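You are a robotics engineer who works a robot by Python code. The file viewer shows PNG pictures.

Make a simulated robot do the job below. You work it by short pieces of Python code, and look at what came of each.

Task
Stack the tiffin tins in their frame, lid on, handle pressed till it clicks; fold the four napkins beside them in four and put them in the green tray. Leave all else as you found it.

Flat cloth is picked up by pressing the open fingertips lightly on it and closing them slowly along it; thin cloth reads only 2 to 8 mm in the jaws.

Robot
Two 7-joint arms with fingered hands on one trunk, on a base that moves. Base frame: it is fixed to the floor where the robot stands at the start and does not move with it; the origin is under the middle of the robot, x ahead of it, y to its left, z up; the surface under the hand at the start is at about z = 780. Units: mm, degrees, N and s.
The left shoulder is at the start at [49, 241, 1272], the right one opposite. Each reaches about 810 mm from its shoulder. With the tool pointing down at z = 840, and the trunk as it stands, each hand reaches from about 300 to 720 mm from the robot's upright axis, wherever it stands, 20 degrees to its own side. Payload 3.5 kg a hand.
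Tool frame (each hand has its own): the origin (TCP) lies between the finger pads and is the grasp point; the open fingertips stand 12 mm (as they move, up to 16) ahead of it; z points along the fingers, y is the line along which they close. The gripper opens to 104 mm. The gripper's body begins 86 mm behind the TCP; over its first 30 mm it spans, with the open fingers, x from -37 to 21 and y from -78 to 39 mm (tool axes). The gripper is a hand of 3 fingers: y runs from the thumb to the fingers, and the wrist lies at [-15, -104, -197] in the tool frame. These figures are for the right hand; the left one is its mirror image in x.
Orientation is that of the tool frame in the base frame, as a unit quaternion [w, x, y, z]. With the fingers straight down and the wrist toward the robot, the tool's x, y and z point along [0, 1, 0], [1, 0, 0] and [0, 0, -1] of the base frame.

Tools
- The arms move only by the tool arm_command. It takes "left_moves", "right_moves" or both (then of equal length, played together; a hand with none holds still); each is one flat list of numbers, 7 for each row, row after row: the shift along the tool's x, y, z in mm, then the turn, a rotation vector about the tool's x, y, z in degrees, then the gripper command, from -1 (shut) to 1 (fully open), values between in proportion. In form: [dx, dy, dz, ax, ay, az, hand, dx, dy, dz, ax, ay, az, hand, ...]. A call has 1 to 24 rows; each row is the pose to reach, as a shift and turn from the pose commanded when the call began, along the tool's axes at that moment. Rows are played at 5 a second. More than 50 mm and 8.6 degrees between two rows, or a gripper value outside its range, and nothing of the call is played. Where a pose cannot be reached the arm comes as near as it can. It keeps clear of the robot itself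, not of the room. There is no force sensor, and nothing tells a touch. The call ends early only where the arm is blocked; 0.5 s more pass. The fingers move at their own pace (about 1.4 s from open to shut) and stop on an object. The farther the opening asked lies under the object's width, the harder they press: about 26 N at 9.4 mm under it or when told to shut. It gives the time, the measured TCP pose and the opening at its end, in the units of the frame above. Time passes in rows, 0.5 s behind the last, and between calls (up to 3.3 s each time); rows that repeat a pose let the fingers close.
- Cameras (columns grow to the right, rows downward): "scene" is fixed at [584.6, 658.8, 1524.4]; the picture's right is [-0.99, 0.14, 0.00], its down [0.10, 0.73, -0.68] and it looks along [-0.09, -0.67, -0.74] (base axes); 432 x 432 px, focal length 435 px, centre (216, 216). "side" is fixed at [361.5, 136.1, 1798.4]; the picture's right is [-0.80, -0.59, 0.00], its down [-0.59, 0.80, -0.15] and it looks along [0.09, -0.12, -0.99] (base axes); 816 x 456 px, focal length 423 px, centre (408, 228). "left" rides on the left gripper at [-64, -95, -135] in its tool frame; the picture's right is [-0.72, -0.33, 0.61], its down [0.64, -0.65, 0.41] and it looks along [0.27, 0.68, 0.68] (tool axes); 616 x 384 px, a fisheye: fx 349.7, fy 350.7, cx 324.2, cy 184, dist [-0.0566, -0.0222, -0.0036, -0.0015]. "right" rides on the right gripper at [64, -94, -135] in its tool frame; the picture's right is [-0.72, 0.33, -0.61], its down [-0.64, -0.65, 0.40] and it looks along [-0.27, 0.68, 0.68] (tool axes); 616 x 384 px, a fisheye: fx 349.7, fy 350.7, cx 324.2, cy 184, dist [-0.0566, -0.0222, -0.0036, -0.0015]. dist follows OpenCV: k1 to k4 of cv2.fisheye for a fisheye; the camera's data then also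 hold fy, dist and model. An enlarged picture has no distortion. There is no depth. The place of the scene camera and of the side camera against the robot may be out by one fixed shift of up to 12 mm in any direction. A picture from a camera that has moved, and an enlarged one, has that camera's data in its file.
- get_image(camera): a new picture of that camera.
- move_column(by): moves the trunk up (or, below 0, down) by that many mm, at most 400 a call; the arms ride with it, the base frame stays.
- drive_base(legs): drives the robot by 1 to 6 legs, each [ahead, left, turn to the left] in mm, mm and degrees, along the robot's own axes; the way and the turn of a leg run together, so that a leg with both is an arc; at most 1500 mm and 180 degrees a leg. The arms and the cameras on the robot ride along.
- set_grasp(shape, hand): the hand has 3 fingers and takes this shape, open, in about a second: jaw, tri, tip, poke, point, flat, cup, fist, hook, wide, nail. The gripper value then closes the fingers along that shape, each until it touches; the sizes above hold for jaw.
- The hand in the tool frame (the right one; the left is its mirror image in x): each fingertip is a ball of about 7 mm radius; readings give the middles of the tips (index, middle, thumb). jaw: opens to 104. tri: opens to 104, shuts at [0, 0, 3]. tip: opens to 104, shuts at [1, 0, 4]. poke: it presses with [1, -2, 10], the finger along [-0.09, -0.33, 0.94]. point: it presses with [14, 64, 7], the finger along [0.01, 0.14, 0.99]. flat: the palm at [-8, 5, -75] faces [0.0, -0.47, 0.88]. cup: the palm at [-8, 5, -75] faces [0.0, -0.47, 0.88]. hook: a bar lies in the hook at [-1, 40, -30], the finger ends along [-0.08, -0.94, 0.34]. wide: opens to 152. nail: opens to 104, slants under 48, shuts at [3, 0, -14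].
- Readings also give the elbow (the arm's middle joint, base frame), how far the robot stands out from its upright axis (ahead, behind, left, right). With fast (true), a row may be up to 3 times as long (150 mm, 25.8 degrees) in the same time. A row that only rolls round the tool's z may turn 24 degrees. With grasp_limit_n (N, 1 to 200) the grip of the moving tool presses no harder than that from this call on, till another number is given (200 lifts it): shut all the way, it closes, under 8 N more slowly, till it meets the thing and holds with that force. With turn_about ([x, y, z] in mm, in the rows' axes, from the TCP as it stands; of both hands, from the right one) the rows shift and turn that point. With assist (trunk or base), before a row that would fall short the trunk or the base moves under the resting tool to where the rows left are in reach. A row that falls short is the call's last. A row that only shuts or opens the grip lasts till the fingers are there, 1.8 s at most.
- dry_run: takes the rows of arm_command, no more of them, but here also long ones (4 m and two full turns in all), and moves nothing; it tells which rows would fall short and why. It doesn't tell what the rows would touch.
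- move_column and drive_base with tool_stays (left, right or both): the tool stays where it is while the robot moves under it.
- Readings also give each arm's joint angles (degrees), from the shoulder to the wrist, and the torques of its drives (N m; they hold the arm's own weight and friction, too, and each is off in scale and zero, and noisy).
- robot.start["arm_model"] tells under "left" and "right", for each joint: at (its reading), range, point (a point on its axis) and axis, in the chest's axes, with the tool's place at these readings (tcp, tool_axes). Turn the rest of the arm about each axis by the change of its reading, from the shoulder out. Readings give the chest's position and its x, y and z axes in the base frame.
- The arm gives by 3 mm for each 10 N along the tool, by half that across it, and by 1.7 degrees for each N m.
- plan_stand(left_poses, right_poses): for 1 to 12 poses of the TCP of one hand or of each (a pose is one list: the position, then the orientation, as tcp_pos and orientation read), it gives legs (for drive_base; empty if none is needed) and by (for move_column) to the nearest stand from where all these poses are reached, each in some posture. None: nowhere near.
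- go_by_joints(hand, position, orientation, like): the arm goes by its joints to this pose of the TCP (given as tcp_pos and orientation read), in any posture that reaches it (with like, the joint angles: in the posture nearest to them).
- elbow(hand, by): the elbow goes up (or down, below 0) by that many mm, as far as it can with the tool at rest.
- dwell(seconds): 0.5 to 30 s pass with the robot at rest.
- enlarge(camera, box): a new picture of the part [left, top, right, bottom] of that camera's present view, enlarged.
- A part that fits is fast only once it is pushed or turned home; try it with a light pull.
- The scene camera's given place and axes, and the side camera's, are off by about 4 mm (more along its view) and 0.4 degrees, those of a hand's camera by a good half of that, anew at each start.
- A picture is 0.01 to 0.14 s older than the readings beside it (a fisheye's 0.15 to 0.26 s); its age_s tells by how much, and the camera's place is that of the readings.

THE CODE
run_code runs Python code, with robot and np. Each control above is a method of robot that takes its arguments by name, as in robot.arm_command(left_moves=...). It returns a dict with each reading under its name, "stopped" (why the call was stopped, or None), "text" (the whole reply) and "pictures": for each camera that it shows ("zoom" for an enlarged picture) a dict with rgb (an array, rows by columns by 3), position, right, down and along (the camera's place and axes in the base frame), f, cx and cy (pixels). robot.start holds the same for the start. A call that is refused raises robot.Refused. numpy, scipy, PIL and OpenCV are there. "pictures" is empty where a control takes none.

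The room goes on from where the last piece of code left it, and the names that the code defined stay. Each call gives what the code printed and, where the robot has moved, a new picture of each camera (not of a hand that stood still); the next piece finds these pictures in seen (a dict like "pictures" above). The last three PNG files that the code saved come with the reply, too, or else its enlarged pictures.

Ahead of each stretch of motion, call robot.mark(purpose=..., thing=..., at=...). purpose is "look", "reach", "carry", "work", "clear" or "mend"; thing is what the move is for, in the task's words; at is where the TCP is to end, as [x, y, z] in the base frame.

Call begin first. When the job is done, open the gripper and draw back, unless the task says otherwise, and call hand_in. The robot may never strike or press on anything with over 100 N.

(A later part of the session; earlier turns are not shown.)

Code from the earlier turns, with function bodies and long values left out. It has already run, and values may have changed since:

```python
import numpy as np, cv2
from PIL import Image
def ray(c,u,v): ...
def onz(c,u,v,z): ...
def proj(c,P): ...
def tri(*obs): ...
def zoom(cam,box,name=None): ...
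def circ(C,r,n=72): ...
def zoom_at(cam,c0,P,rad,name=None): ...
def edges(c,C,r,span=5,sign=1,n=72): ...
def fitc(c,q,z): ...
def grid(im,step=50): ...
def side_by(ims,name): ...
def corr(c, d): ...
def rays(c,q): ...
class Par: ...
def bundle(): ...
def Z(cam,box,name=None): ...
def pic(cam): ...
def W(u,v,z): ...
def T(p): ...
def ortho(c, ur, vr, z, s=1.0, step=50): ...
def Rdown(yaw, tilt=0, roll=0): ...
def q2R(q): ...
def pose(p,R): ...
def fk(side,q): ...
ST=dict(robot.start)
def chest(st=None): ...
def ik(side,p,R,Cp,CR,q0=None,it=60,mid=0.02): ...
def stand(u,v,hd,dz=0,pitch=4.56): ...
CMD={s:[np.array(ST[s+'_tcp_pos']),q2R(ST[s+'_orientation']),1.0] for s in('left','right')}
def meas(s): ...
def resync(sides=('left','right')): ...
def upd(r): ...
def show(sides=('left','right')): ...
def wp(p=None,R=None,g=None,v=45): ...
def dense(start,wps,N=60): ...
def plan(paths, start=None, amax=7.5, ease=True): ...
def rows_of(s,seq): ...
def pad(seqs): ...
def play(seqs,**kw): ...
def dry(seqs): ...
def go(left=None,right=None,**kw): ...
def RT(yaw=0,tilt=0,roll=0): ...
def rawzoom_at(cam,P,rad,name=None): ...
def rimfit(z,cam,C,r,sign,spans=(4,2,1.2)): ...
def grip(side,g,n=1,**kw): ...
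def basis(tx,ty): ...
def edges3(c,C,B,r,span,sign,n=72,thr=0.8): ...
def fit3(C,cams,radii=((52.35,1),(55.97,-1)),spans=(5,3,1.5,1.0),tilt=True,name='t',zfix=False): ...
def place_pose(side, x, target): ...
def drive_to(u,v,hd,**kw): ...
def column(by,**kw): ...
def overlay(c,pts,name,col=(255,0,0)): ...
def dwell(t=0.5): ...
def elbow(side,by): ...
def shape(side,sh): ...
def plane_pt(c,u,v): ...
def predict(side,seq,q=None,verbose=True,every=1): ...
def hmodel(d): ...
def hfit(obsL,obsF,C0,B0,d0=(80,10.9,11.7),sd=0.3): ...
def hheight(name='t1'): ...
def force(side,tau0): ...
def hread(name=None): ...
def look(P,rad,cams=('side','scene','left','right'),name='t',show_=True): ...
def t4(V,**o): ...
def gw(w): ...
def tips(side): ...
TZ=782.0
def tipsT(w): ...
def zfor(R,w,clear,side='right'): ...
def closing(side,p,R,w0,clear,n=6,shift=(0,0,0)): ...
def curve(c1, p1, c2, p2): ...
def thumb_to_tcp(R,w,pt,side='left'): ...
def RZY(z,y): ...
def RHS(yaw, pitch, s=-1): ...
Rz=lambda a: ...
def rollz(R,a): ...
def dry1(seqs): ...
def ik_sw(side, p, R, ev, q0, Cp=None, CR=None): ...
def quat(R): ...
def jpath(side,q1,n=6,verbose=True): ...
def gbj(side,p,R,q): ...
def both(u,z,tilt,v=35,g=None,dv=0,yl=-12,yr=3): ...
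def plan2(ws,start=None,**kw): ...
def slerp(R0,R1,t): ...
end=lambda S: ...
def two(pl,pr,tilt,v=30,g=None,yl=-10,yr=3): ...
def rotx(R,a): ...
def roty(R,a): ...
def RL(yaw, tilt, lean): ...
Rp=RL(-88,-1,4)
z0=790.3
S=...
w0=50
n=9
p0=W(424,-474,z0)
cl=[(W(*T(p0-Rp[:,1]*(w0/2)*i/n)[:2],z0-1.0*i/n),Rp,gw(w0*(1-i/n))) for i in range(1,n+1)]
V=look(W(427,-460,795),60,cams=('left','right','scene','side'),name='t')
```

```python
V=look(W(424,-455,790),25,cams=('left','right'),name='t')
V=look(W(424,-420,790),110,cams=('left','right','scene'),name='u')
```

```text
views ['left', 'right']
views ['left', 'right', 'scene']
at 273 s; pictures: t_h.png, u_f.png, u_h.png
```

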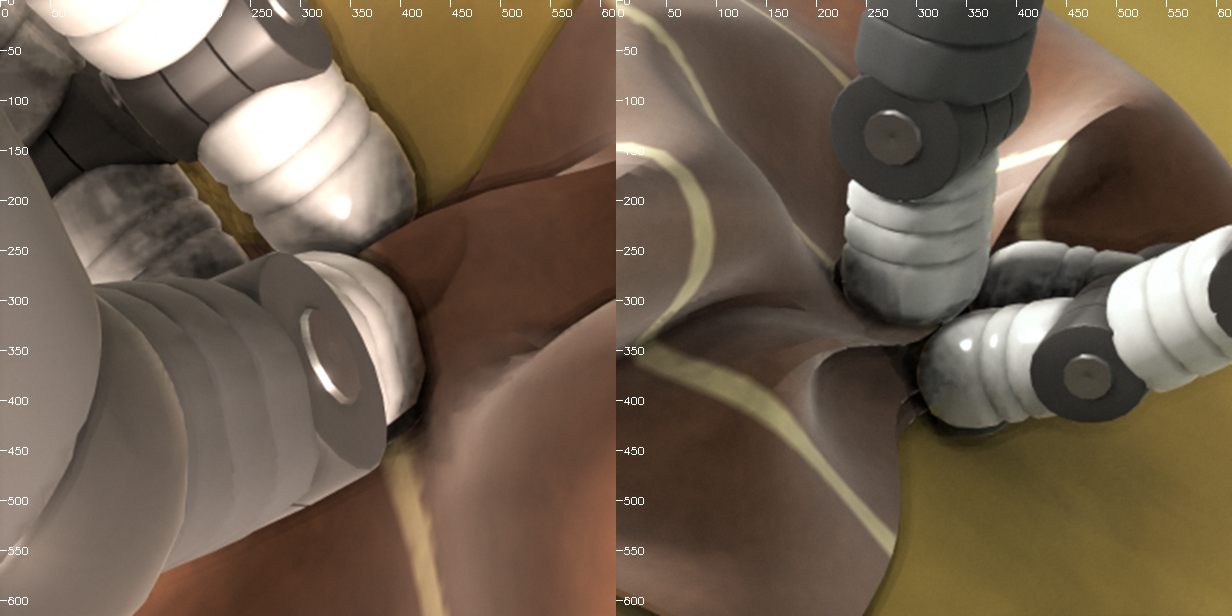

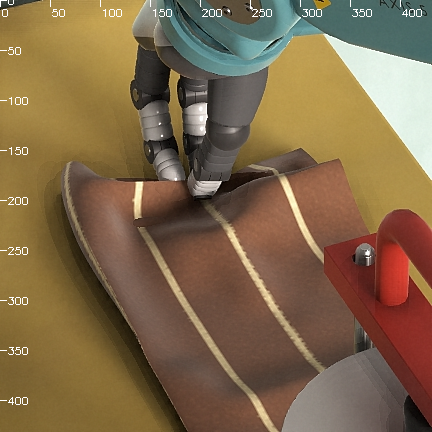

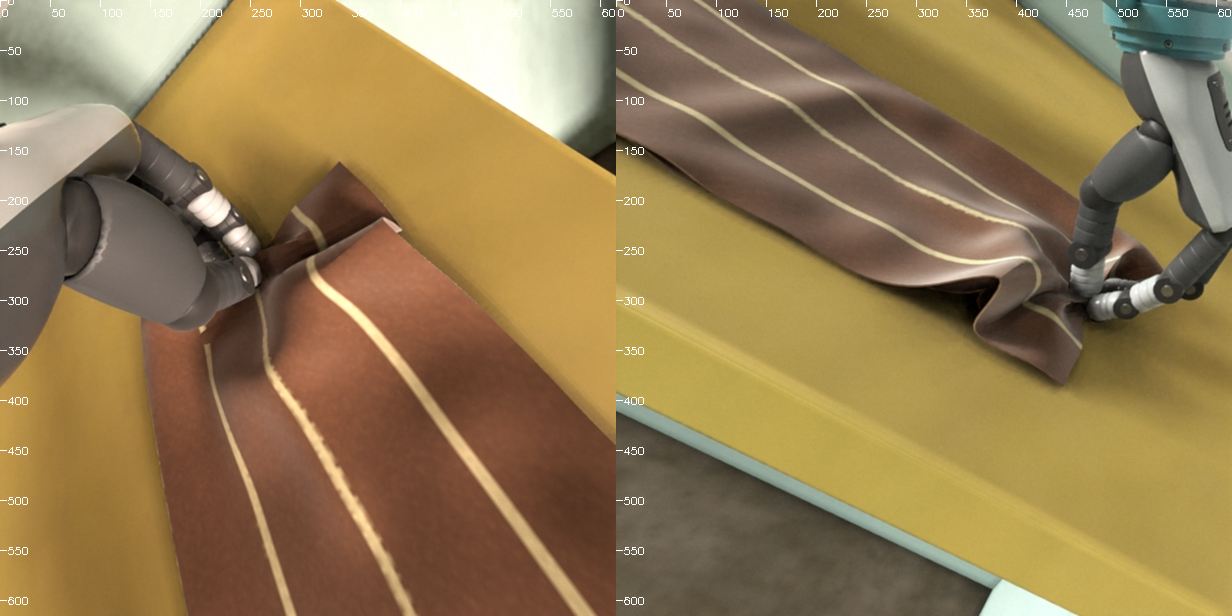

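```python
p=CMD['left'][0]
robot.mark(purpose='work',thing='brown napkin: second fold',at=[float(x) for x in W(423,-450,828)])
play({'left':[(W(423,-450,z),Rp,-1) for z in(796,805,816,828)]});show(['left']);print(ST['left_fingertips'])
V=look(W(424,-445,805),80,cams=('left','right','scene'),name='u')
```

```text
left uvz [ 422.9 -450.7  827.4] err [-0.1 -0.7 -0.6] rot [ 0.  -0.1 -0. ] w 9.4 q [ 71.  -4. -83.  54.  75. -46. -26.] elb [ 298. -104. 1081.]
t 274.3 base [ -68.8 -225.7] 4.6 chest [ -22.5 -236.2 1211.3] stopped None
[[-6.6, 9.5, 2.5], [10.8, 9.0, 1.2], [0.5, -4.3, -0.6]]
views ['left', 'right', 'scene']
at 274 s; pictures: scene, left, side, u_f.png, u_h.png
```

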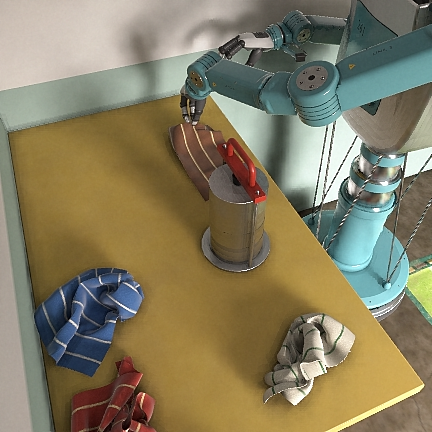

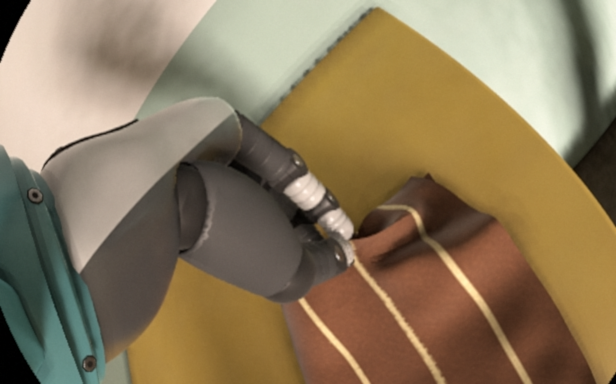

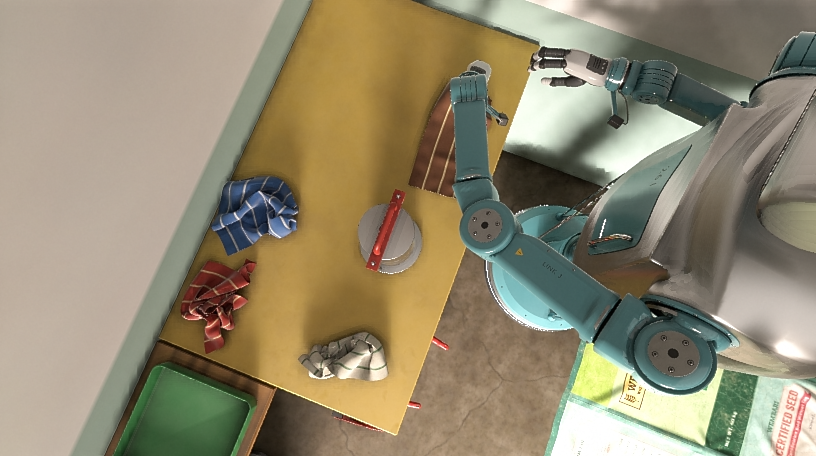

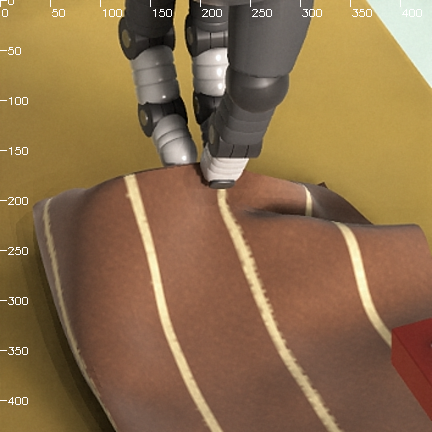

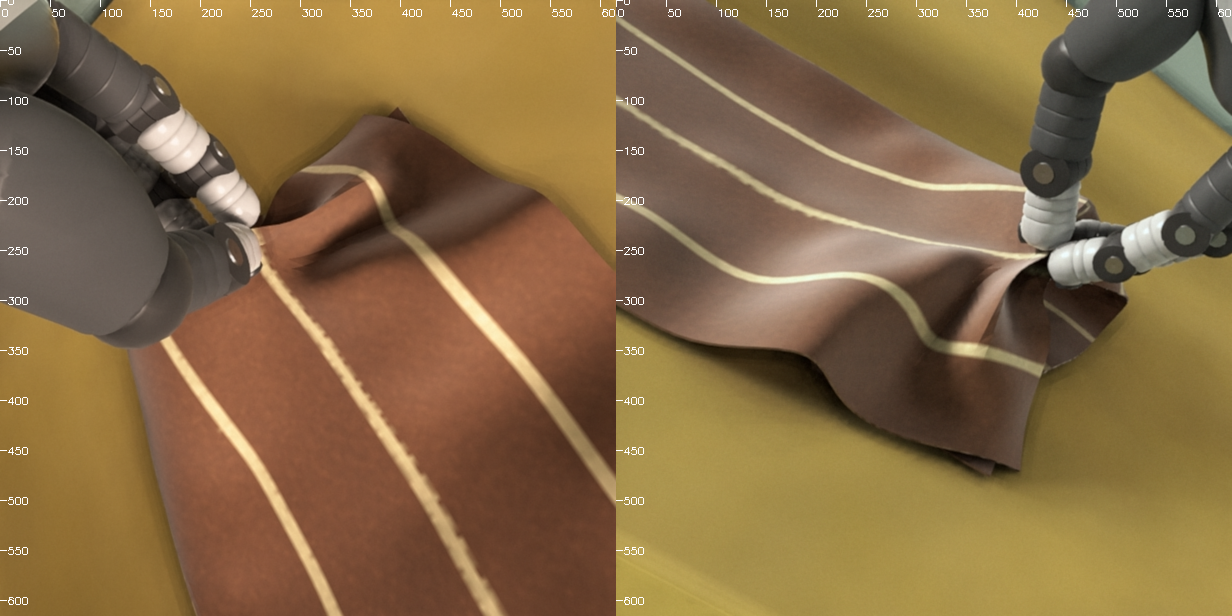

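```python
V=look(W(424,-462,803),42,cams=('left','right'),name='t')
for uv in[(300,400),(400,400),(300,500)]: print(uv,T(onz(V['right'],*uv,782)))
```

```text
views ['left', 'right']
(300, 400) [ 424.7 -469.4  782. ]
(400, 400) [ 441.8 -484.1  782. ]
(300, 500) [ 402.4 -477.5  782. ]
at 274 s; pictures: t_h.png
```

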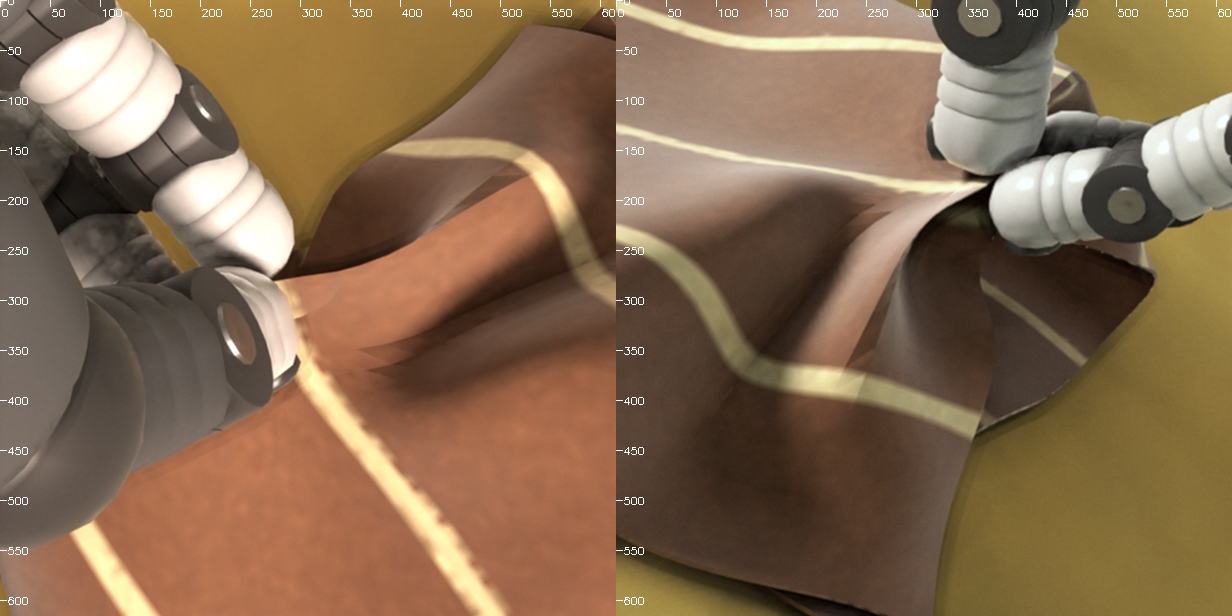

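```python
for uv in[(360,435),(430,400),(470,362),(535,285)]: print(uv,T(onz(V['right'],*uv,782)))
robot.mark(purpose='mend',thing='brown napkin: right end',at=[float(x) for x in W(423,-478,797)])
S=plan({'left':[wp(W(423,-468,816),v=14),wp(W(423,-480,797),v=14)]})
S['left']+=[(W(423,-480,798),Rp,gw(16)),(W(423,-478,806),Rp,gw(34)),(W(424,-476,815),Rp,gw(50))]
play(S);show(['left'])
V=look(W(424,-460,790),100,cams=('left','right','scene'),name='u')
Image.fromarray(np.hstack([ortho(V['left'],(340,520),(-540,-380),783,3,20),ortho(V['right'],(340,520),(-540,-380),783,3,20)])).save('a.png')
```

```text
(360, 435) [ 426.  -480.8  782. ]
(430, 400) [ 447.3 -488.9  782. ]
(470, 362) [ 466.6 -492.6  782. ]
(535, 285) [ 509.  -498.5  782. ]
left uvz [ 424.2 -477.2  814.8] err [ 0.2 -1.2 -0.2] rot [ 0.  -0.1 -0.1] w 48.8 q [ 70. -13. -81.  39.  78. -45. -34.] elb [ 277. -146. 1082.]
t 276.9 base [ -68.8 -225.7] 4.6 chest [ -22.5 -236.2 1211.4] stopped None
views ['left', 'right', 'scene']
at 277 s; pictures: scene, left, side, u_f.png, u_h.png, a.png
```

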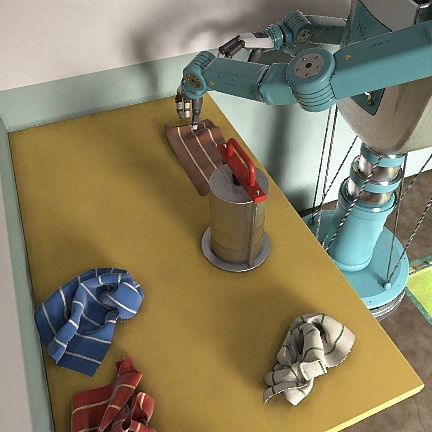

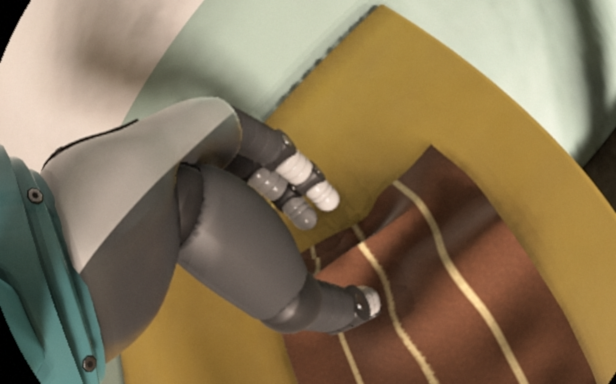

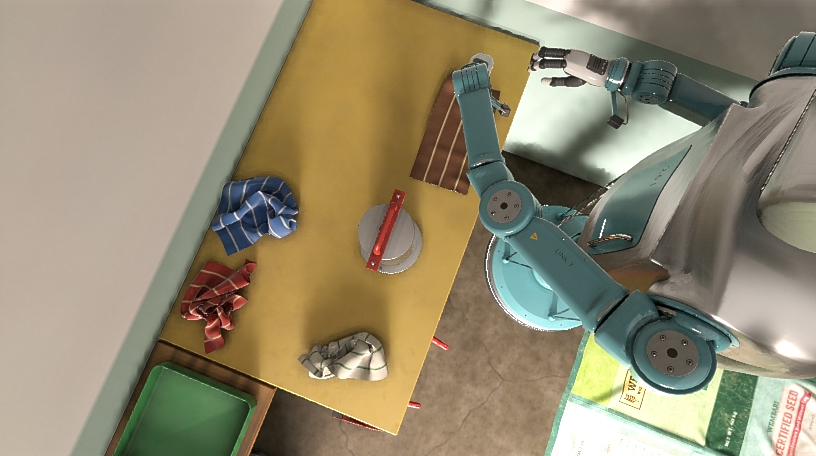

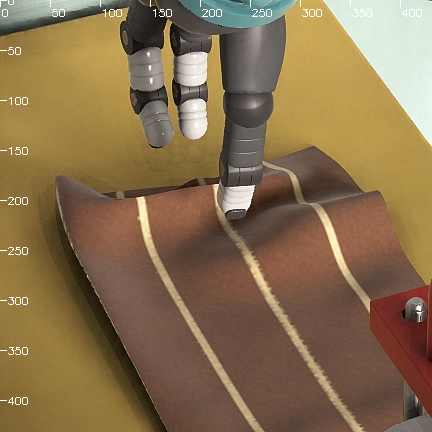

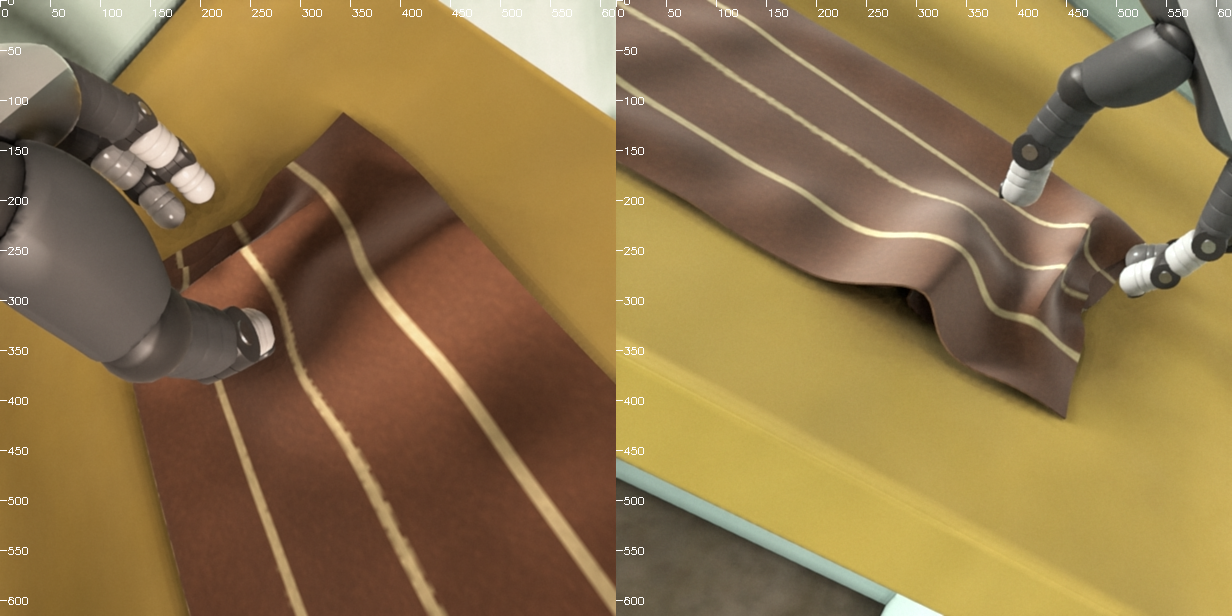

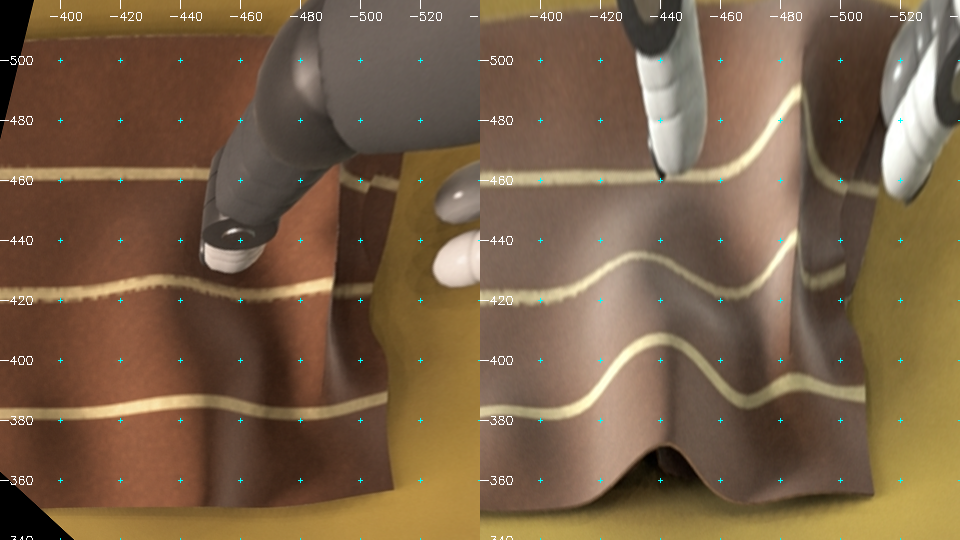

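```python
Rp=RL(-88,1.2,3);z0=789.2
p0=W(425,-486,z0)
S={'left':[(W(425,-484,808),Rp,gw(50)),(W(425,-486,797),Rp,gw(50)),(p0,Rp,gw(50))]}
robot.mark(purpose='mend',thing='brown napkin: right end',at=[float(x) for x in p0])
if dry1(S):
    play(S);show(['left']);print(ST['left_fingertips'],tips('left'),ST['left_joint torques'])
V=look(W(427,-485,795),60,cams=('left','right'),name='t')
```

```text
3 every row is in reach
left uvz [ 425.8 -488.5  792.8] err [ 0.8 -2.5  3.6] rot [ 0.2 -0.1 -0.1] w 49.7 q [ 68. -23. -74.  16.  85. -43. -54.] elb [ 248. -191. 1089.]
t 278.0 base [ -68.9 -225.6] 4.6 chest [ -23.4 -235.9 1211.6] stopped None
[[-6.4, 31.9, 4.0], [10.6, 31.8, 3.8], [-0.1, -33.9, 3.4]] [[ 420.7 -520.7  789. ]
 [ 437.7 -520.   790.2]
 [ 424.8 -454.7  788.8]] [8.42, -3.16, 0.77, 1.09, -0.19, 0.14, -0.05]
views ['left', 'right']
at 278 s; pictures: scene, left, side, t_h.png
```

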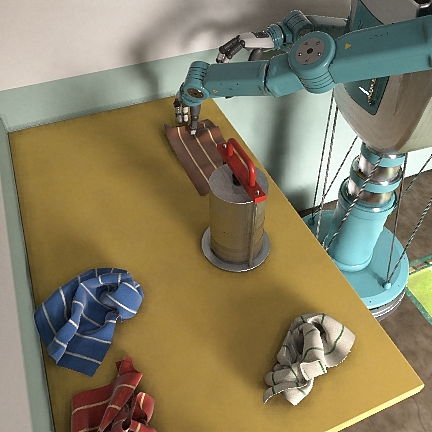

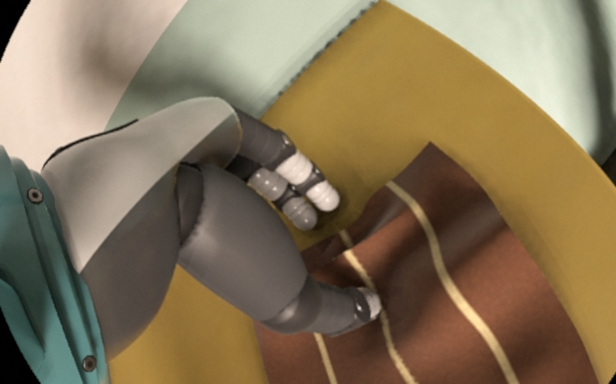

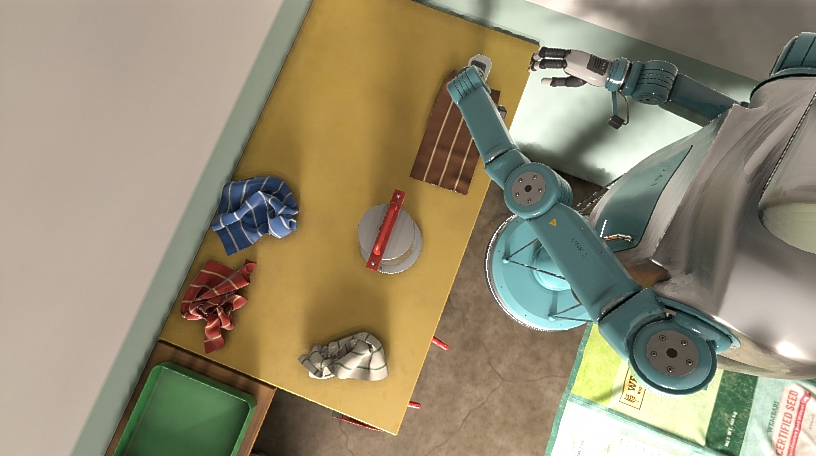

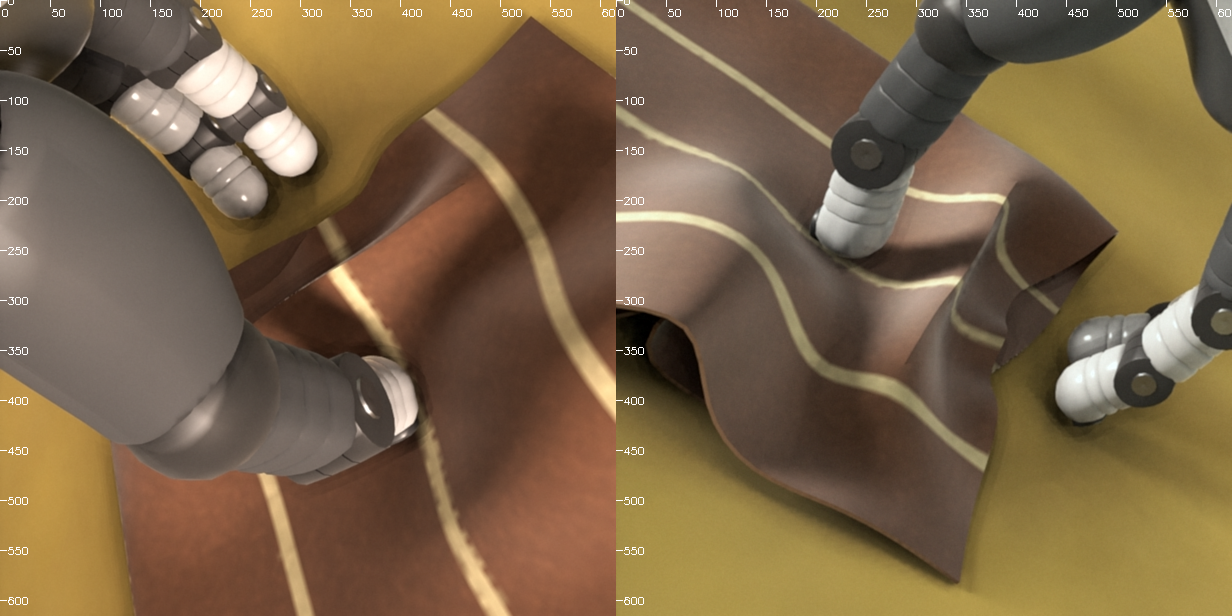

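```python
Rp=RL(-88,0.2,3)
w0=50;n=10
cl=[(W(*T(p0-Rp[:,1]*(w0/2)*i/n)[:2],z0-0.5*i/n),Rp,gw(w0*(1-i/n))) for i in range(1,n+1)]
robot.mark(purpose='reach',thing='brown napkin: right end',at=[float(x) for x in cl[-1][0]])
play({'left':cl[:6]},grasp_limit_n=14);show(['left']);print(ST['left_fingertips'],tips('left'))
V=look(W(427,-475,795),60,cams=('left','right'),name='t')
```

```text
left uvz [ 425.6 -473.2  792.3] err [ 1.1 -2.2  3.4] rot [-0.2 -0.4 -0.1] w 21.4 q [ 67. -15. -78.  32.  80. -43. -42.] elb [ 267. -152. 1072.]
t 279.6 base [ -68.8 -225.7] 4.6 chest [ -23.2 -235.7 1211.4] stopped None
[[-6.5, 15.1, 3.7], [10.9, 16.1, 3.6], [-0.1, -17.2, 1.5]] [[ 419.9 -488.6  788.3]
 [ 437.2 -489.   789.5]
 [ 425.  -456.1  790.7]]
views ['left', 'right']
at 280 s; pictures: scene, left, side, t_h.png
```

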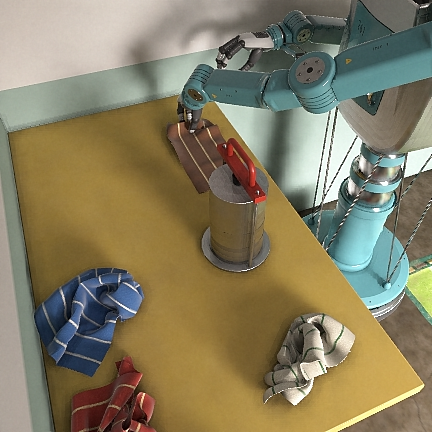

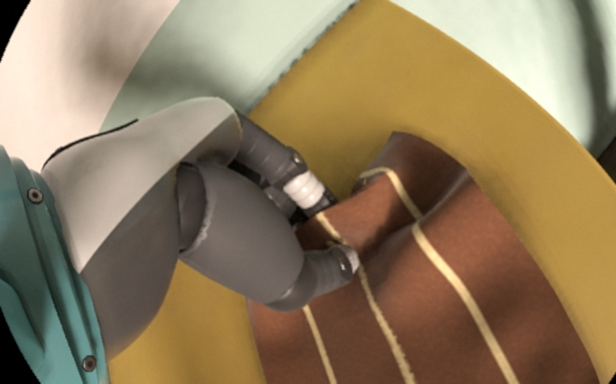

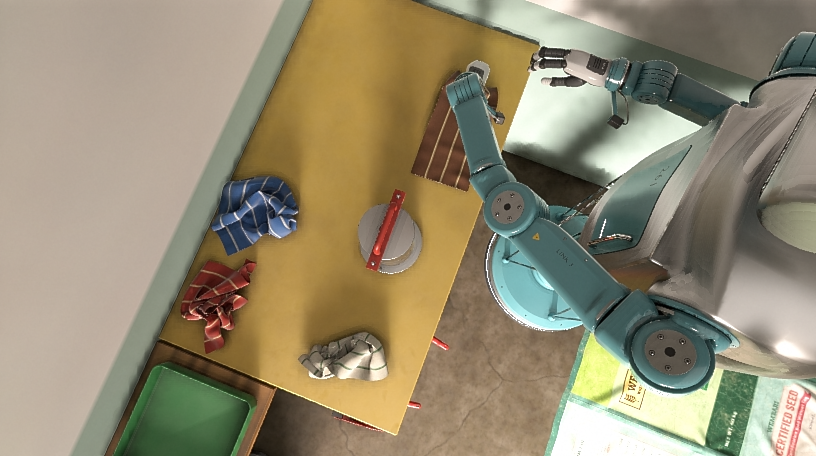

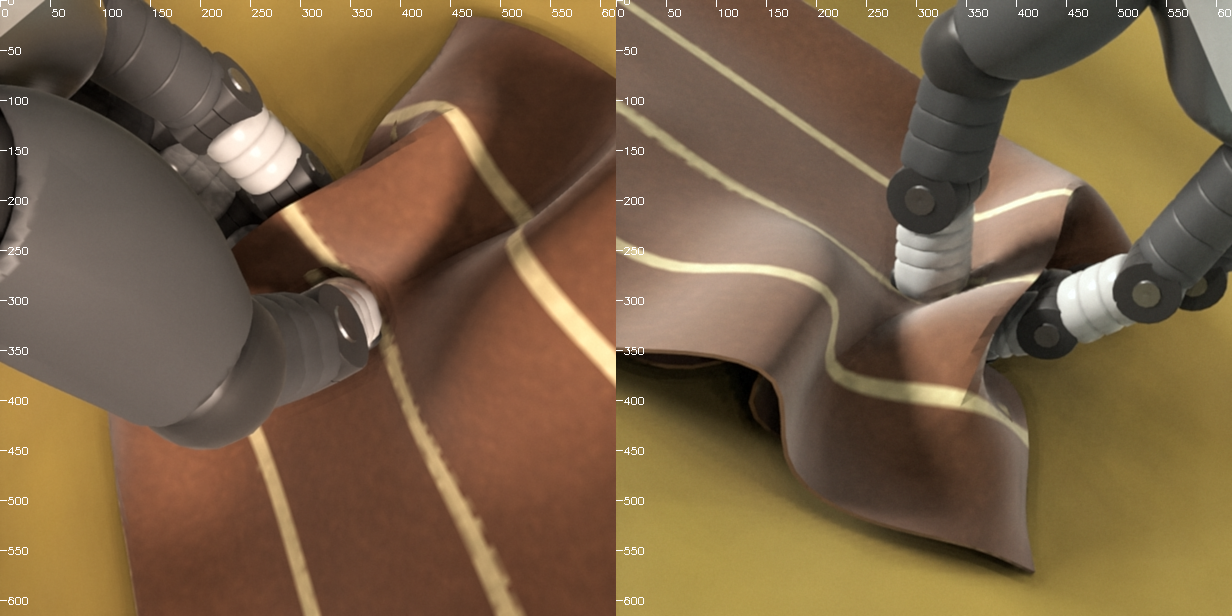

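```python
Rp2=RL(-88,3,3)
c2=[(p,slerp(Rp,Rp2,min(1,(i+1)/2)),g) for i,(p,R,g) in enumerate(cl[6:])]
pe=c2[-1][0];c2+=[c2[-1]]
robot.mark(purpose='work',thing='brown napkin: second fold',at=[float(x) for x in pe+[0,0,45]])
c2+=[(pe+W(0,dv,dz),Rp2,-1) for dv,dz in((0,7),(1,17),(3,30),(6,45))]
play({'left':c2},grasp_limit_n=14);show(['left']);print(ST['left_fingertips'],tips('left'))
V=look(W(427,-460,810),70,cams=('left','right'),name='t')
```

```text
left uvz [ 424.5 -456.4  833.2] err [ 0.4 -1.3 -0.5] rot [-0.1 -0.2 -0.1] w 10.1 q [ 71.  -3. -83.  54.  79. -43. -28.] elb [ 300.  -96. 1080.]
t 282.5 base [ -68.8 -225.7] 4.6 chest [ -22.4 -236.2 1210.7] stopped None
[[-5.3, 8.8, 2.3], [10.3, 8.9, 2.3], [0.3, -4.2, -0.1]] [[ 419.6 -465.5  831.1]
 [ 435.2 -465.   832. ]
 [ 424.7 -452.2  833.1]]
views ['left', 'right']
at 283 s; pictures: scene, left, side, t_h.png
```

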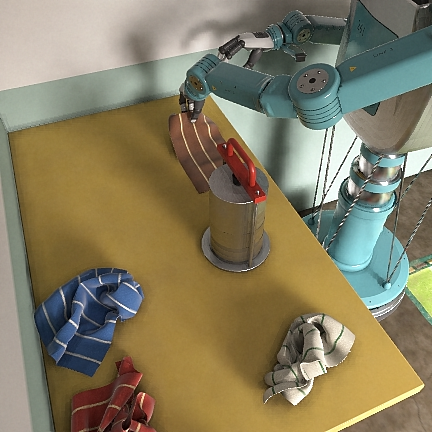

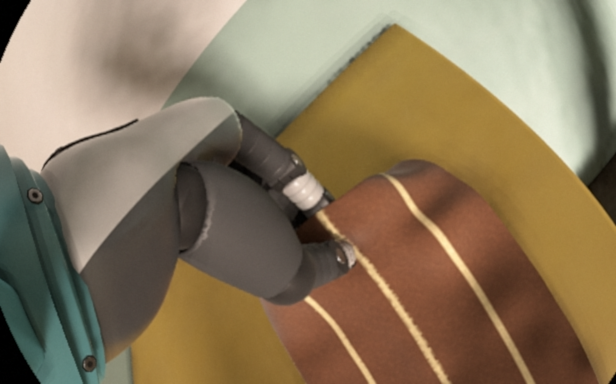

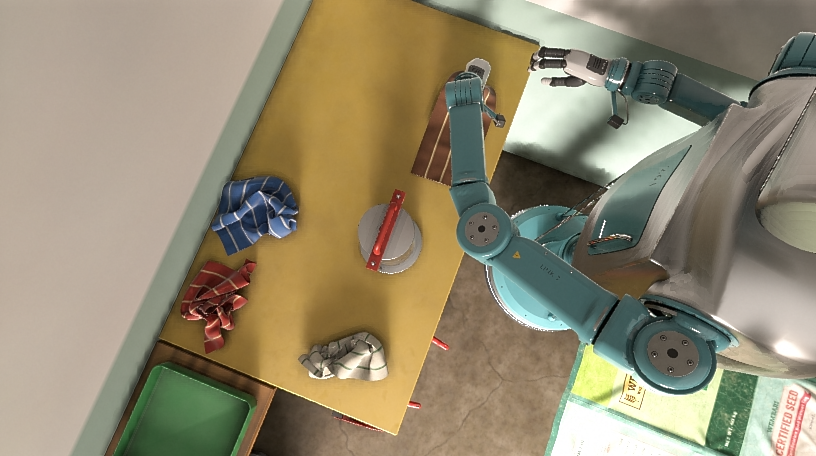

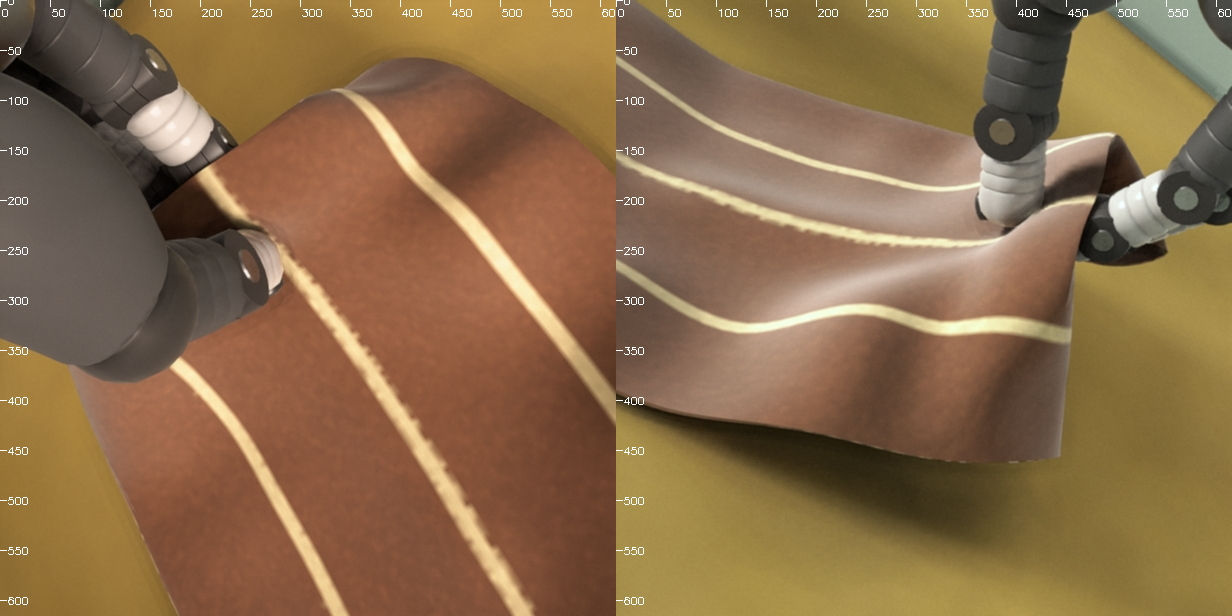

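```python
V=look(W(424,-300,785),130,cams=('side',),show_=False)
Image.fromarray(ortho(V['side'],(320,540),(-420,-170),783,3,20)).save('a.png')
```

```text
at 283 s; pictures: a.png
```

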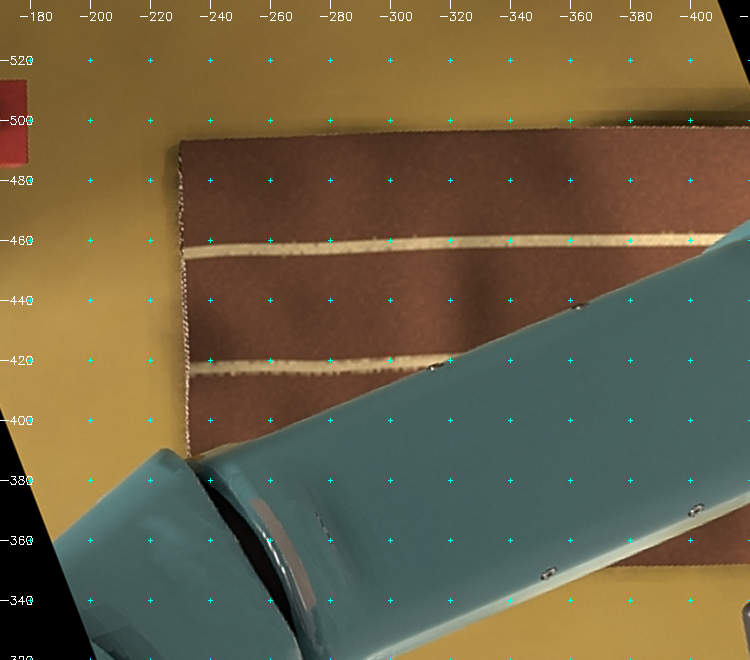

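```python
ws=[wp(W(424,-425,862),RL(-88,4,8),v=25),wp(W(422,-380,876),RL(-88,6,14),v=28),wp(W(421,-335,858),RL(-88,6,18),v=25),wp(W(420,-305,822),RL(-88,3,18),v=20),wp(W(420,-299,805),RL(-88,0,18),v=12)]
S=plan({'left':ws});o=predict('left',S['left'],every=3)
robot.mark(purpose='work',thing='brown napkin: second fold',at=[float(x) for x in ws[-1]['p']])
if dry1(S):
    play(S);show(['left'])
V=look(W(424,-310,800),100,name='t')
```

```text
l 0 [ 424. -447.  844.] e 0.0 mg 24 elb [ 308.  -79. 1083.] wr [ 420. -331. 1036.] frame 128 [ 72.   1. -84.  61.  76. -43. -23.]
l 3 [ 422. -382.  876.] e 0.0 mg 41 elb [ 318.   11. 1085.] wr [ 386. -260. 1059.] frame 105 [ 72.  18. -84.  89.  57. -43.  -6.]
l 6 [ 421. -325.  849.] e 0.0 mg 46 elb [ 304.   65. 1071.] wr [ 370. -204. 1031.] frame 94 [ 67.  28. -85.  98.  47. -41.  -4.]
l 9 [ 420. -300.  810.] e 0.0 mg 48 elb [ 298.   69. 1063.] wr [ 370. -194. 1001.] frame 87 [ 65.  29. -88.  96.  46. -40.  -6.]
l 10 [ 420. -299.  805.] e 0.0 mg 49 elb [ 298.   66. 1062.] wr [ 370. -196.  997.] frame 87 [ 65.  28. -88.  95.  46. -41.  -6.]
11 every row is in reach
left uvz [ 420.3 -300.6  803.9] err [ 0.3 -1.6 -1.1] rot [-0.1 -0.   0.1] w 10.1 q [ 67.  28. -91.  94.  46. -39.  -5.] elb [ 301.   64. 1068.]
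t 285.3 base [ -68.8 -225.7] 4.6 chest [ -22.4 -236.2 1211.3] stopped None
views ['side', 'scene', 'left', 'right']
at 285 s; pictures: scene, left, side, t_f.png, t_h.png
```

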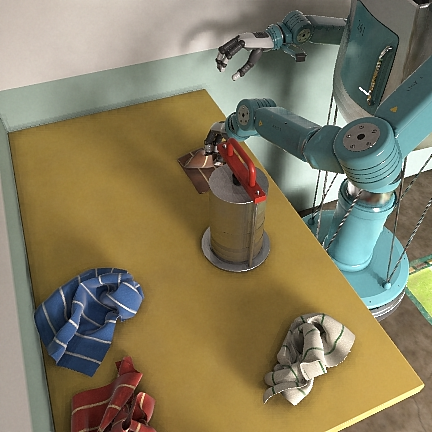

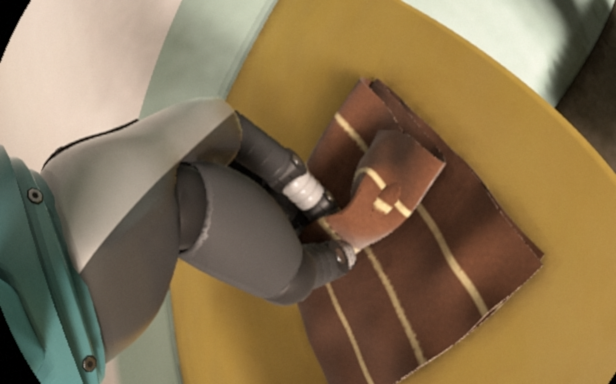

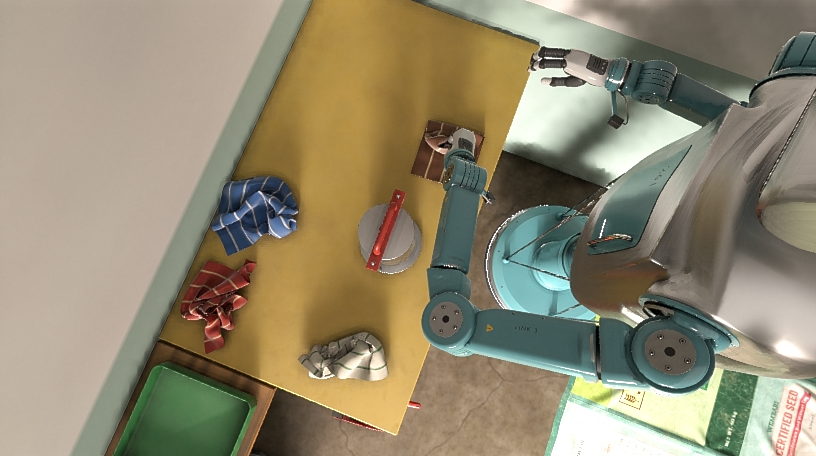

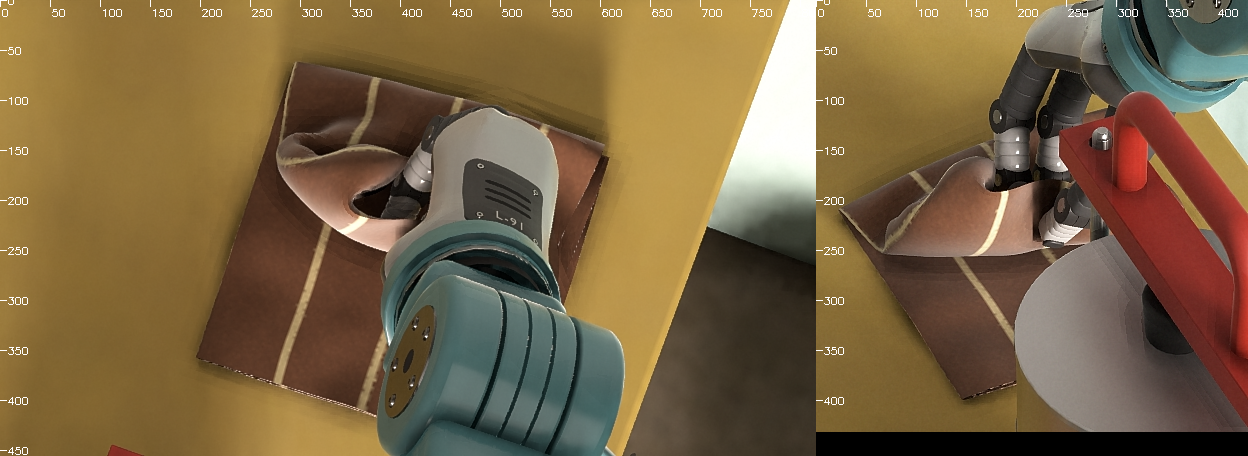

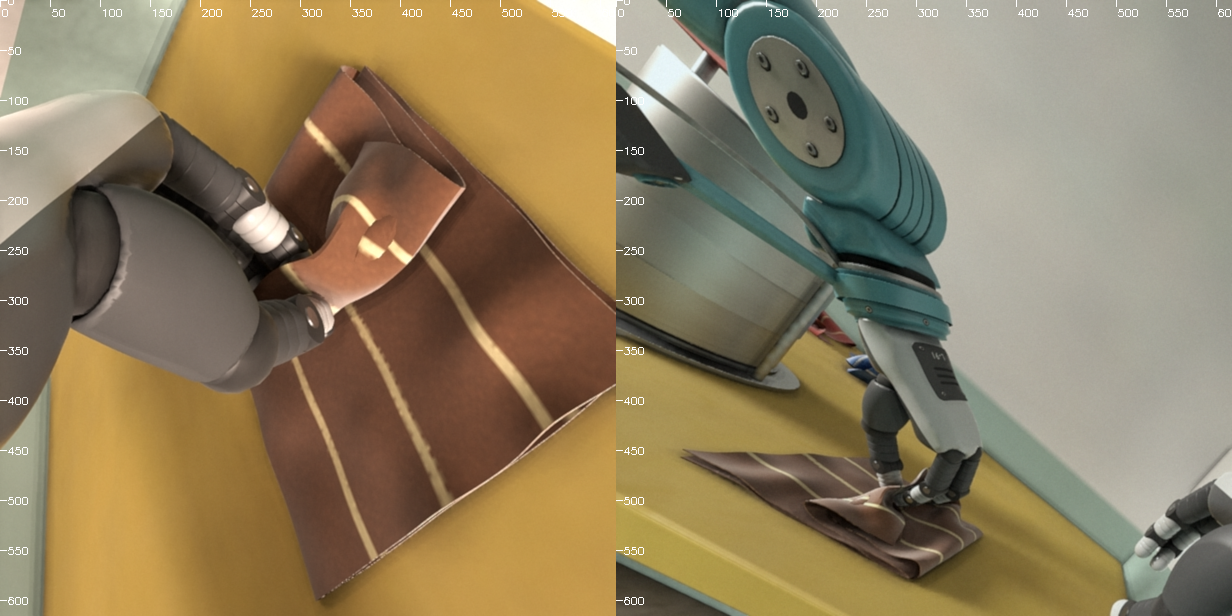

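```python
Image.fromarray(np.hstack([ortho(V['side'],(320,540),(-420,-190),785,3,20),ortho(V['left'],(320,540),(-420,-190),785,3,20)])).save('a.png')
print(tips('left'))
print('Uturn near',t4(V,left=(466,186),right=(190,502)),'curl',t4(V,left=(365,142),right=(280,540)))
```

```text
[[ 416.3 -309.6  800.1]
 [ 431.1 -309.1  804.9]
 [ 419.2 -294.4  803.5]]
Uturn near (array([ 353.2, -295.2,  791.9]), array([1.5, 1.5])) curl (array([ 373.1, -346.2,  789.8]), array([2.6, 2.6]))
at 285 s; pictures: a.png
```

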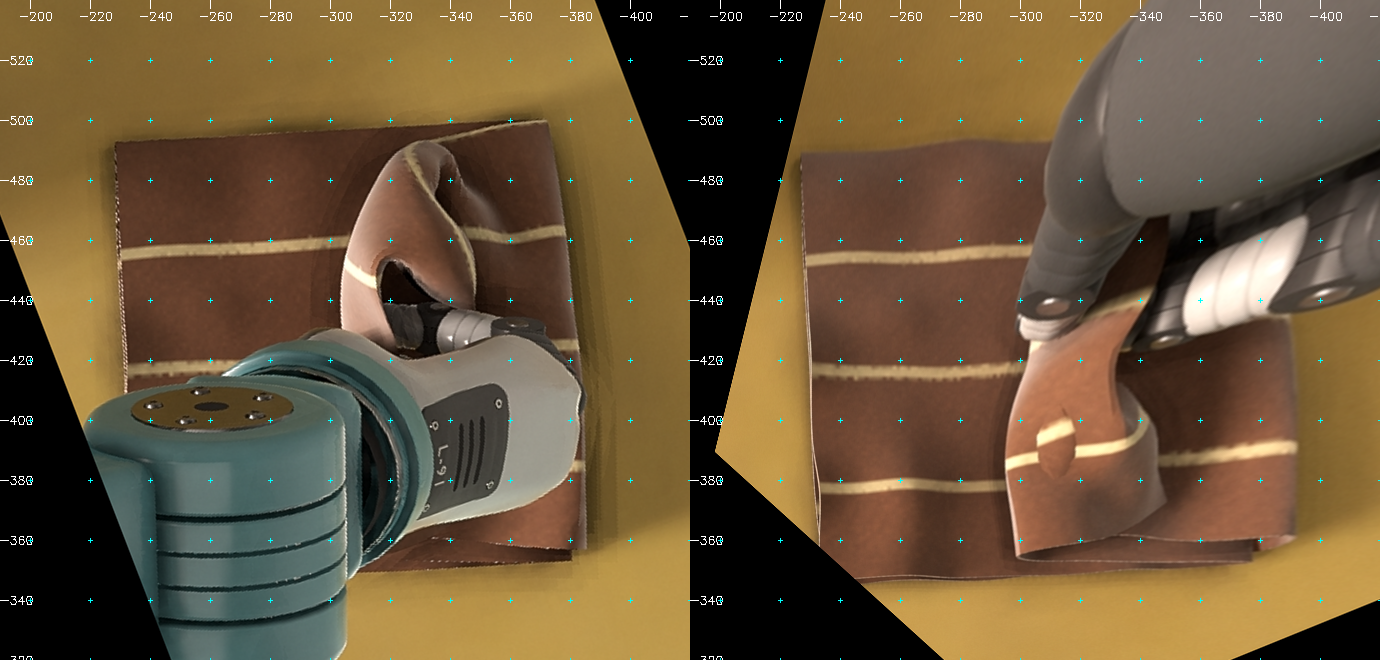

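```python
def tcp_for_index(R,w,pt,side='left'):
    t=np.array([-6 if side=='left' else 6,w/2+7,4.0]);return np.array(pt)-R@t
R1=RL(-88,-8,18);R2=RL(-88,-16,18)
ws=[wp(tcp_for_index(R1,25,W(416,-309,799)),R1,gw(25),v=14),
    wp(tcp_for_index(R2,50,W(416,-302,797)),R2,gw(50),v=14),
    wp(tcp_for_index(R2,50,W(415,-275,795)),R2,gw(50),v=14),
    wp(tcp_for_index(R2,50,W(414,-250,793.5)),R2,gw(50),v=14),
    wp(tcp_for_index(R2,50,W(413,-230,794)),R2,gw(50),v=14),
    wp(tcp_for_index(RL(-80,-12,22),50,W(400,-222,830)),RL(-80,-12,22),gw(50),v=22)]
S=plan({'left':ws});o=predict('left',S['left'],every=2)
robot.mark(purpose='work',thing='brown napkin: smooth the end flat',at=[float(x) for x in ws[-1]['p']])
if dry1(S) and min(x[4] for x in o)>70:
    play(S);show(['left'])
V=look(W(424,-300,790),110,name='t')
```

```text
l 0 [ 420. -296.  806.] e 0.0 mg 49 elb [ 306.   58. 1074.] wr [ 370. -205. 1004.] frame 89 [ 69.  27. -92.  95.  47. -43.  -5.]
l 2 [ 420. -279.  811.] e 0.0 mg 46 elb [ 318.   37. 1090.] wr [ 371. -229. 1023.] frame 97 [ 73.  23. -94.  93.  51. -55.  -5.]
l 4 [ 419. -251.  810.] e 0.0 mg 47 elb [ 315.   60. 1094.] wr [ 370. -205. 1023.] frame 92 [ 73.  27. -95.  97.  51. -55.  -6.]
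l 6 [ 418. -223.  808.] e 0.0 mg 43 elb [ 309.   85. 1097.] wr [ 369. -178. 1021.] frame 87 [ 73.  32. -95. 101.  51. -54.  -7.]
l 8 [ 413. -196.  813.] e 0.0 mg 38 elb [ 300.  113. 1102.] wr [ 362. -149. 1026.] frame 86 [ 73.  38. -95. 106.  49. -54.  -6.]
l 10 [ 399. -192.  842.] e 0.0 mg 28 elb [ 291.  132. 1102.] wr [ 329. -140. 1049.] frame 101 [ 71.  42. -92. 116.  40. -59.   6.]
11 every row is in reach
left uvz [ 398.6 -192.7  841. ] err [-0.1 -1.  -1.5] rot [-0.1 -0.1  0.3] w 49.4 q [ 72.  42. -94. 116.  39. -59.   8.] elb [ 294.  131. 1105.]
t 288.4 base [ -68.8 -225.7] 4.6 chest [ -22.4 -236.1 1210.9] stopped None
views ['side', 'scene', 'left', 'right']
at 288 s; pictures: scene, left, side, t_f.png, t_h.png
```

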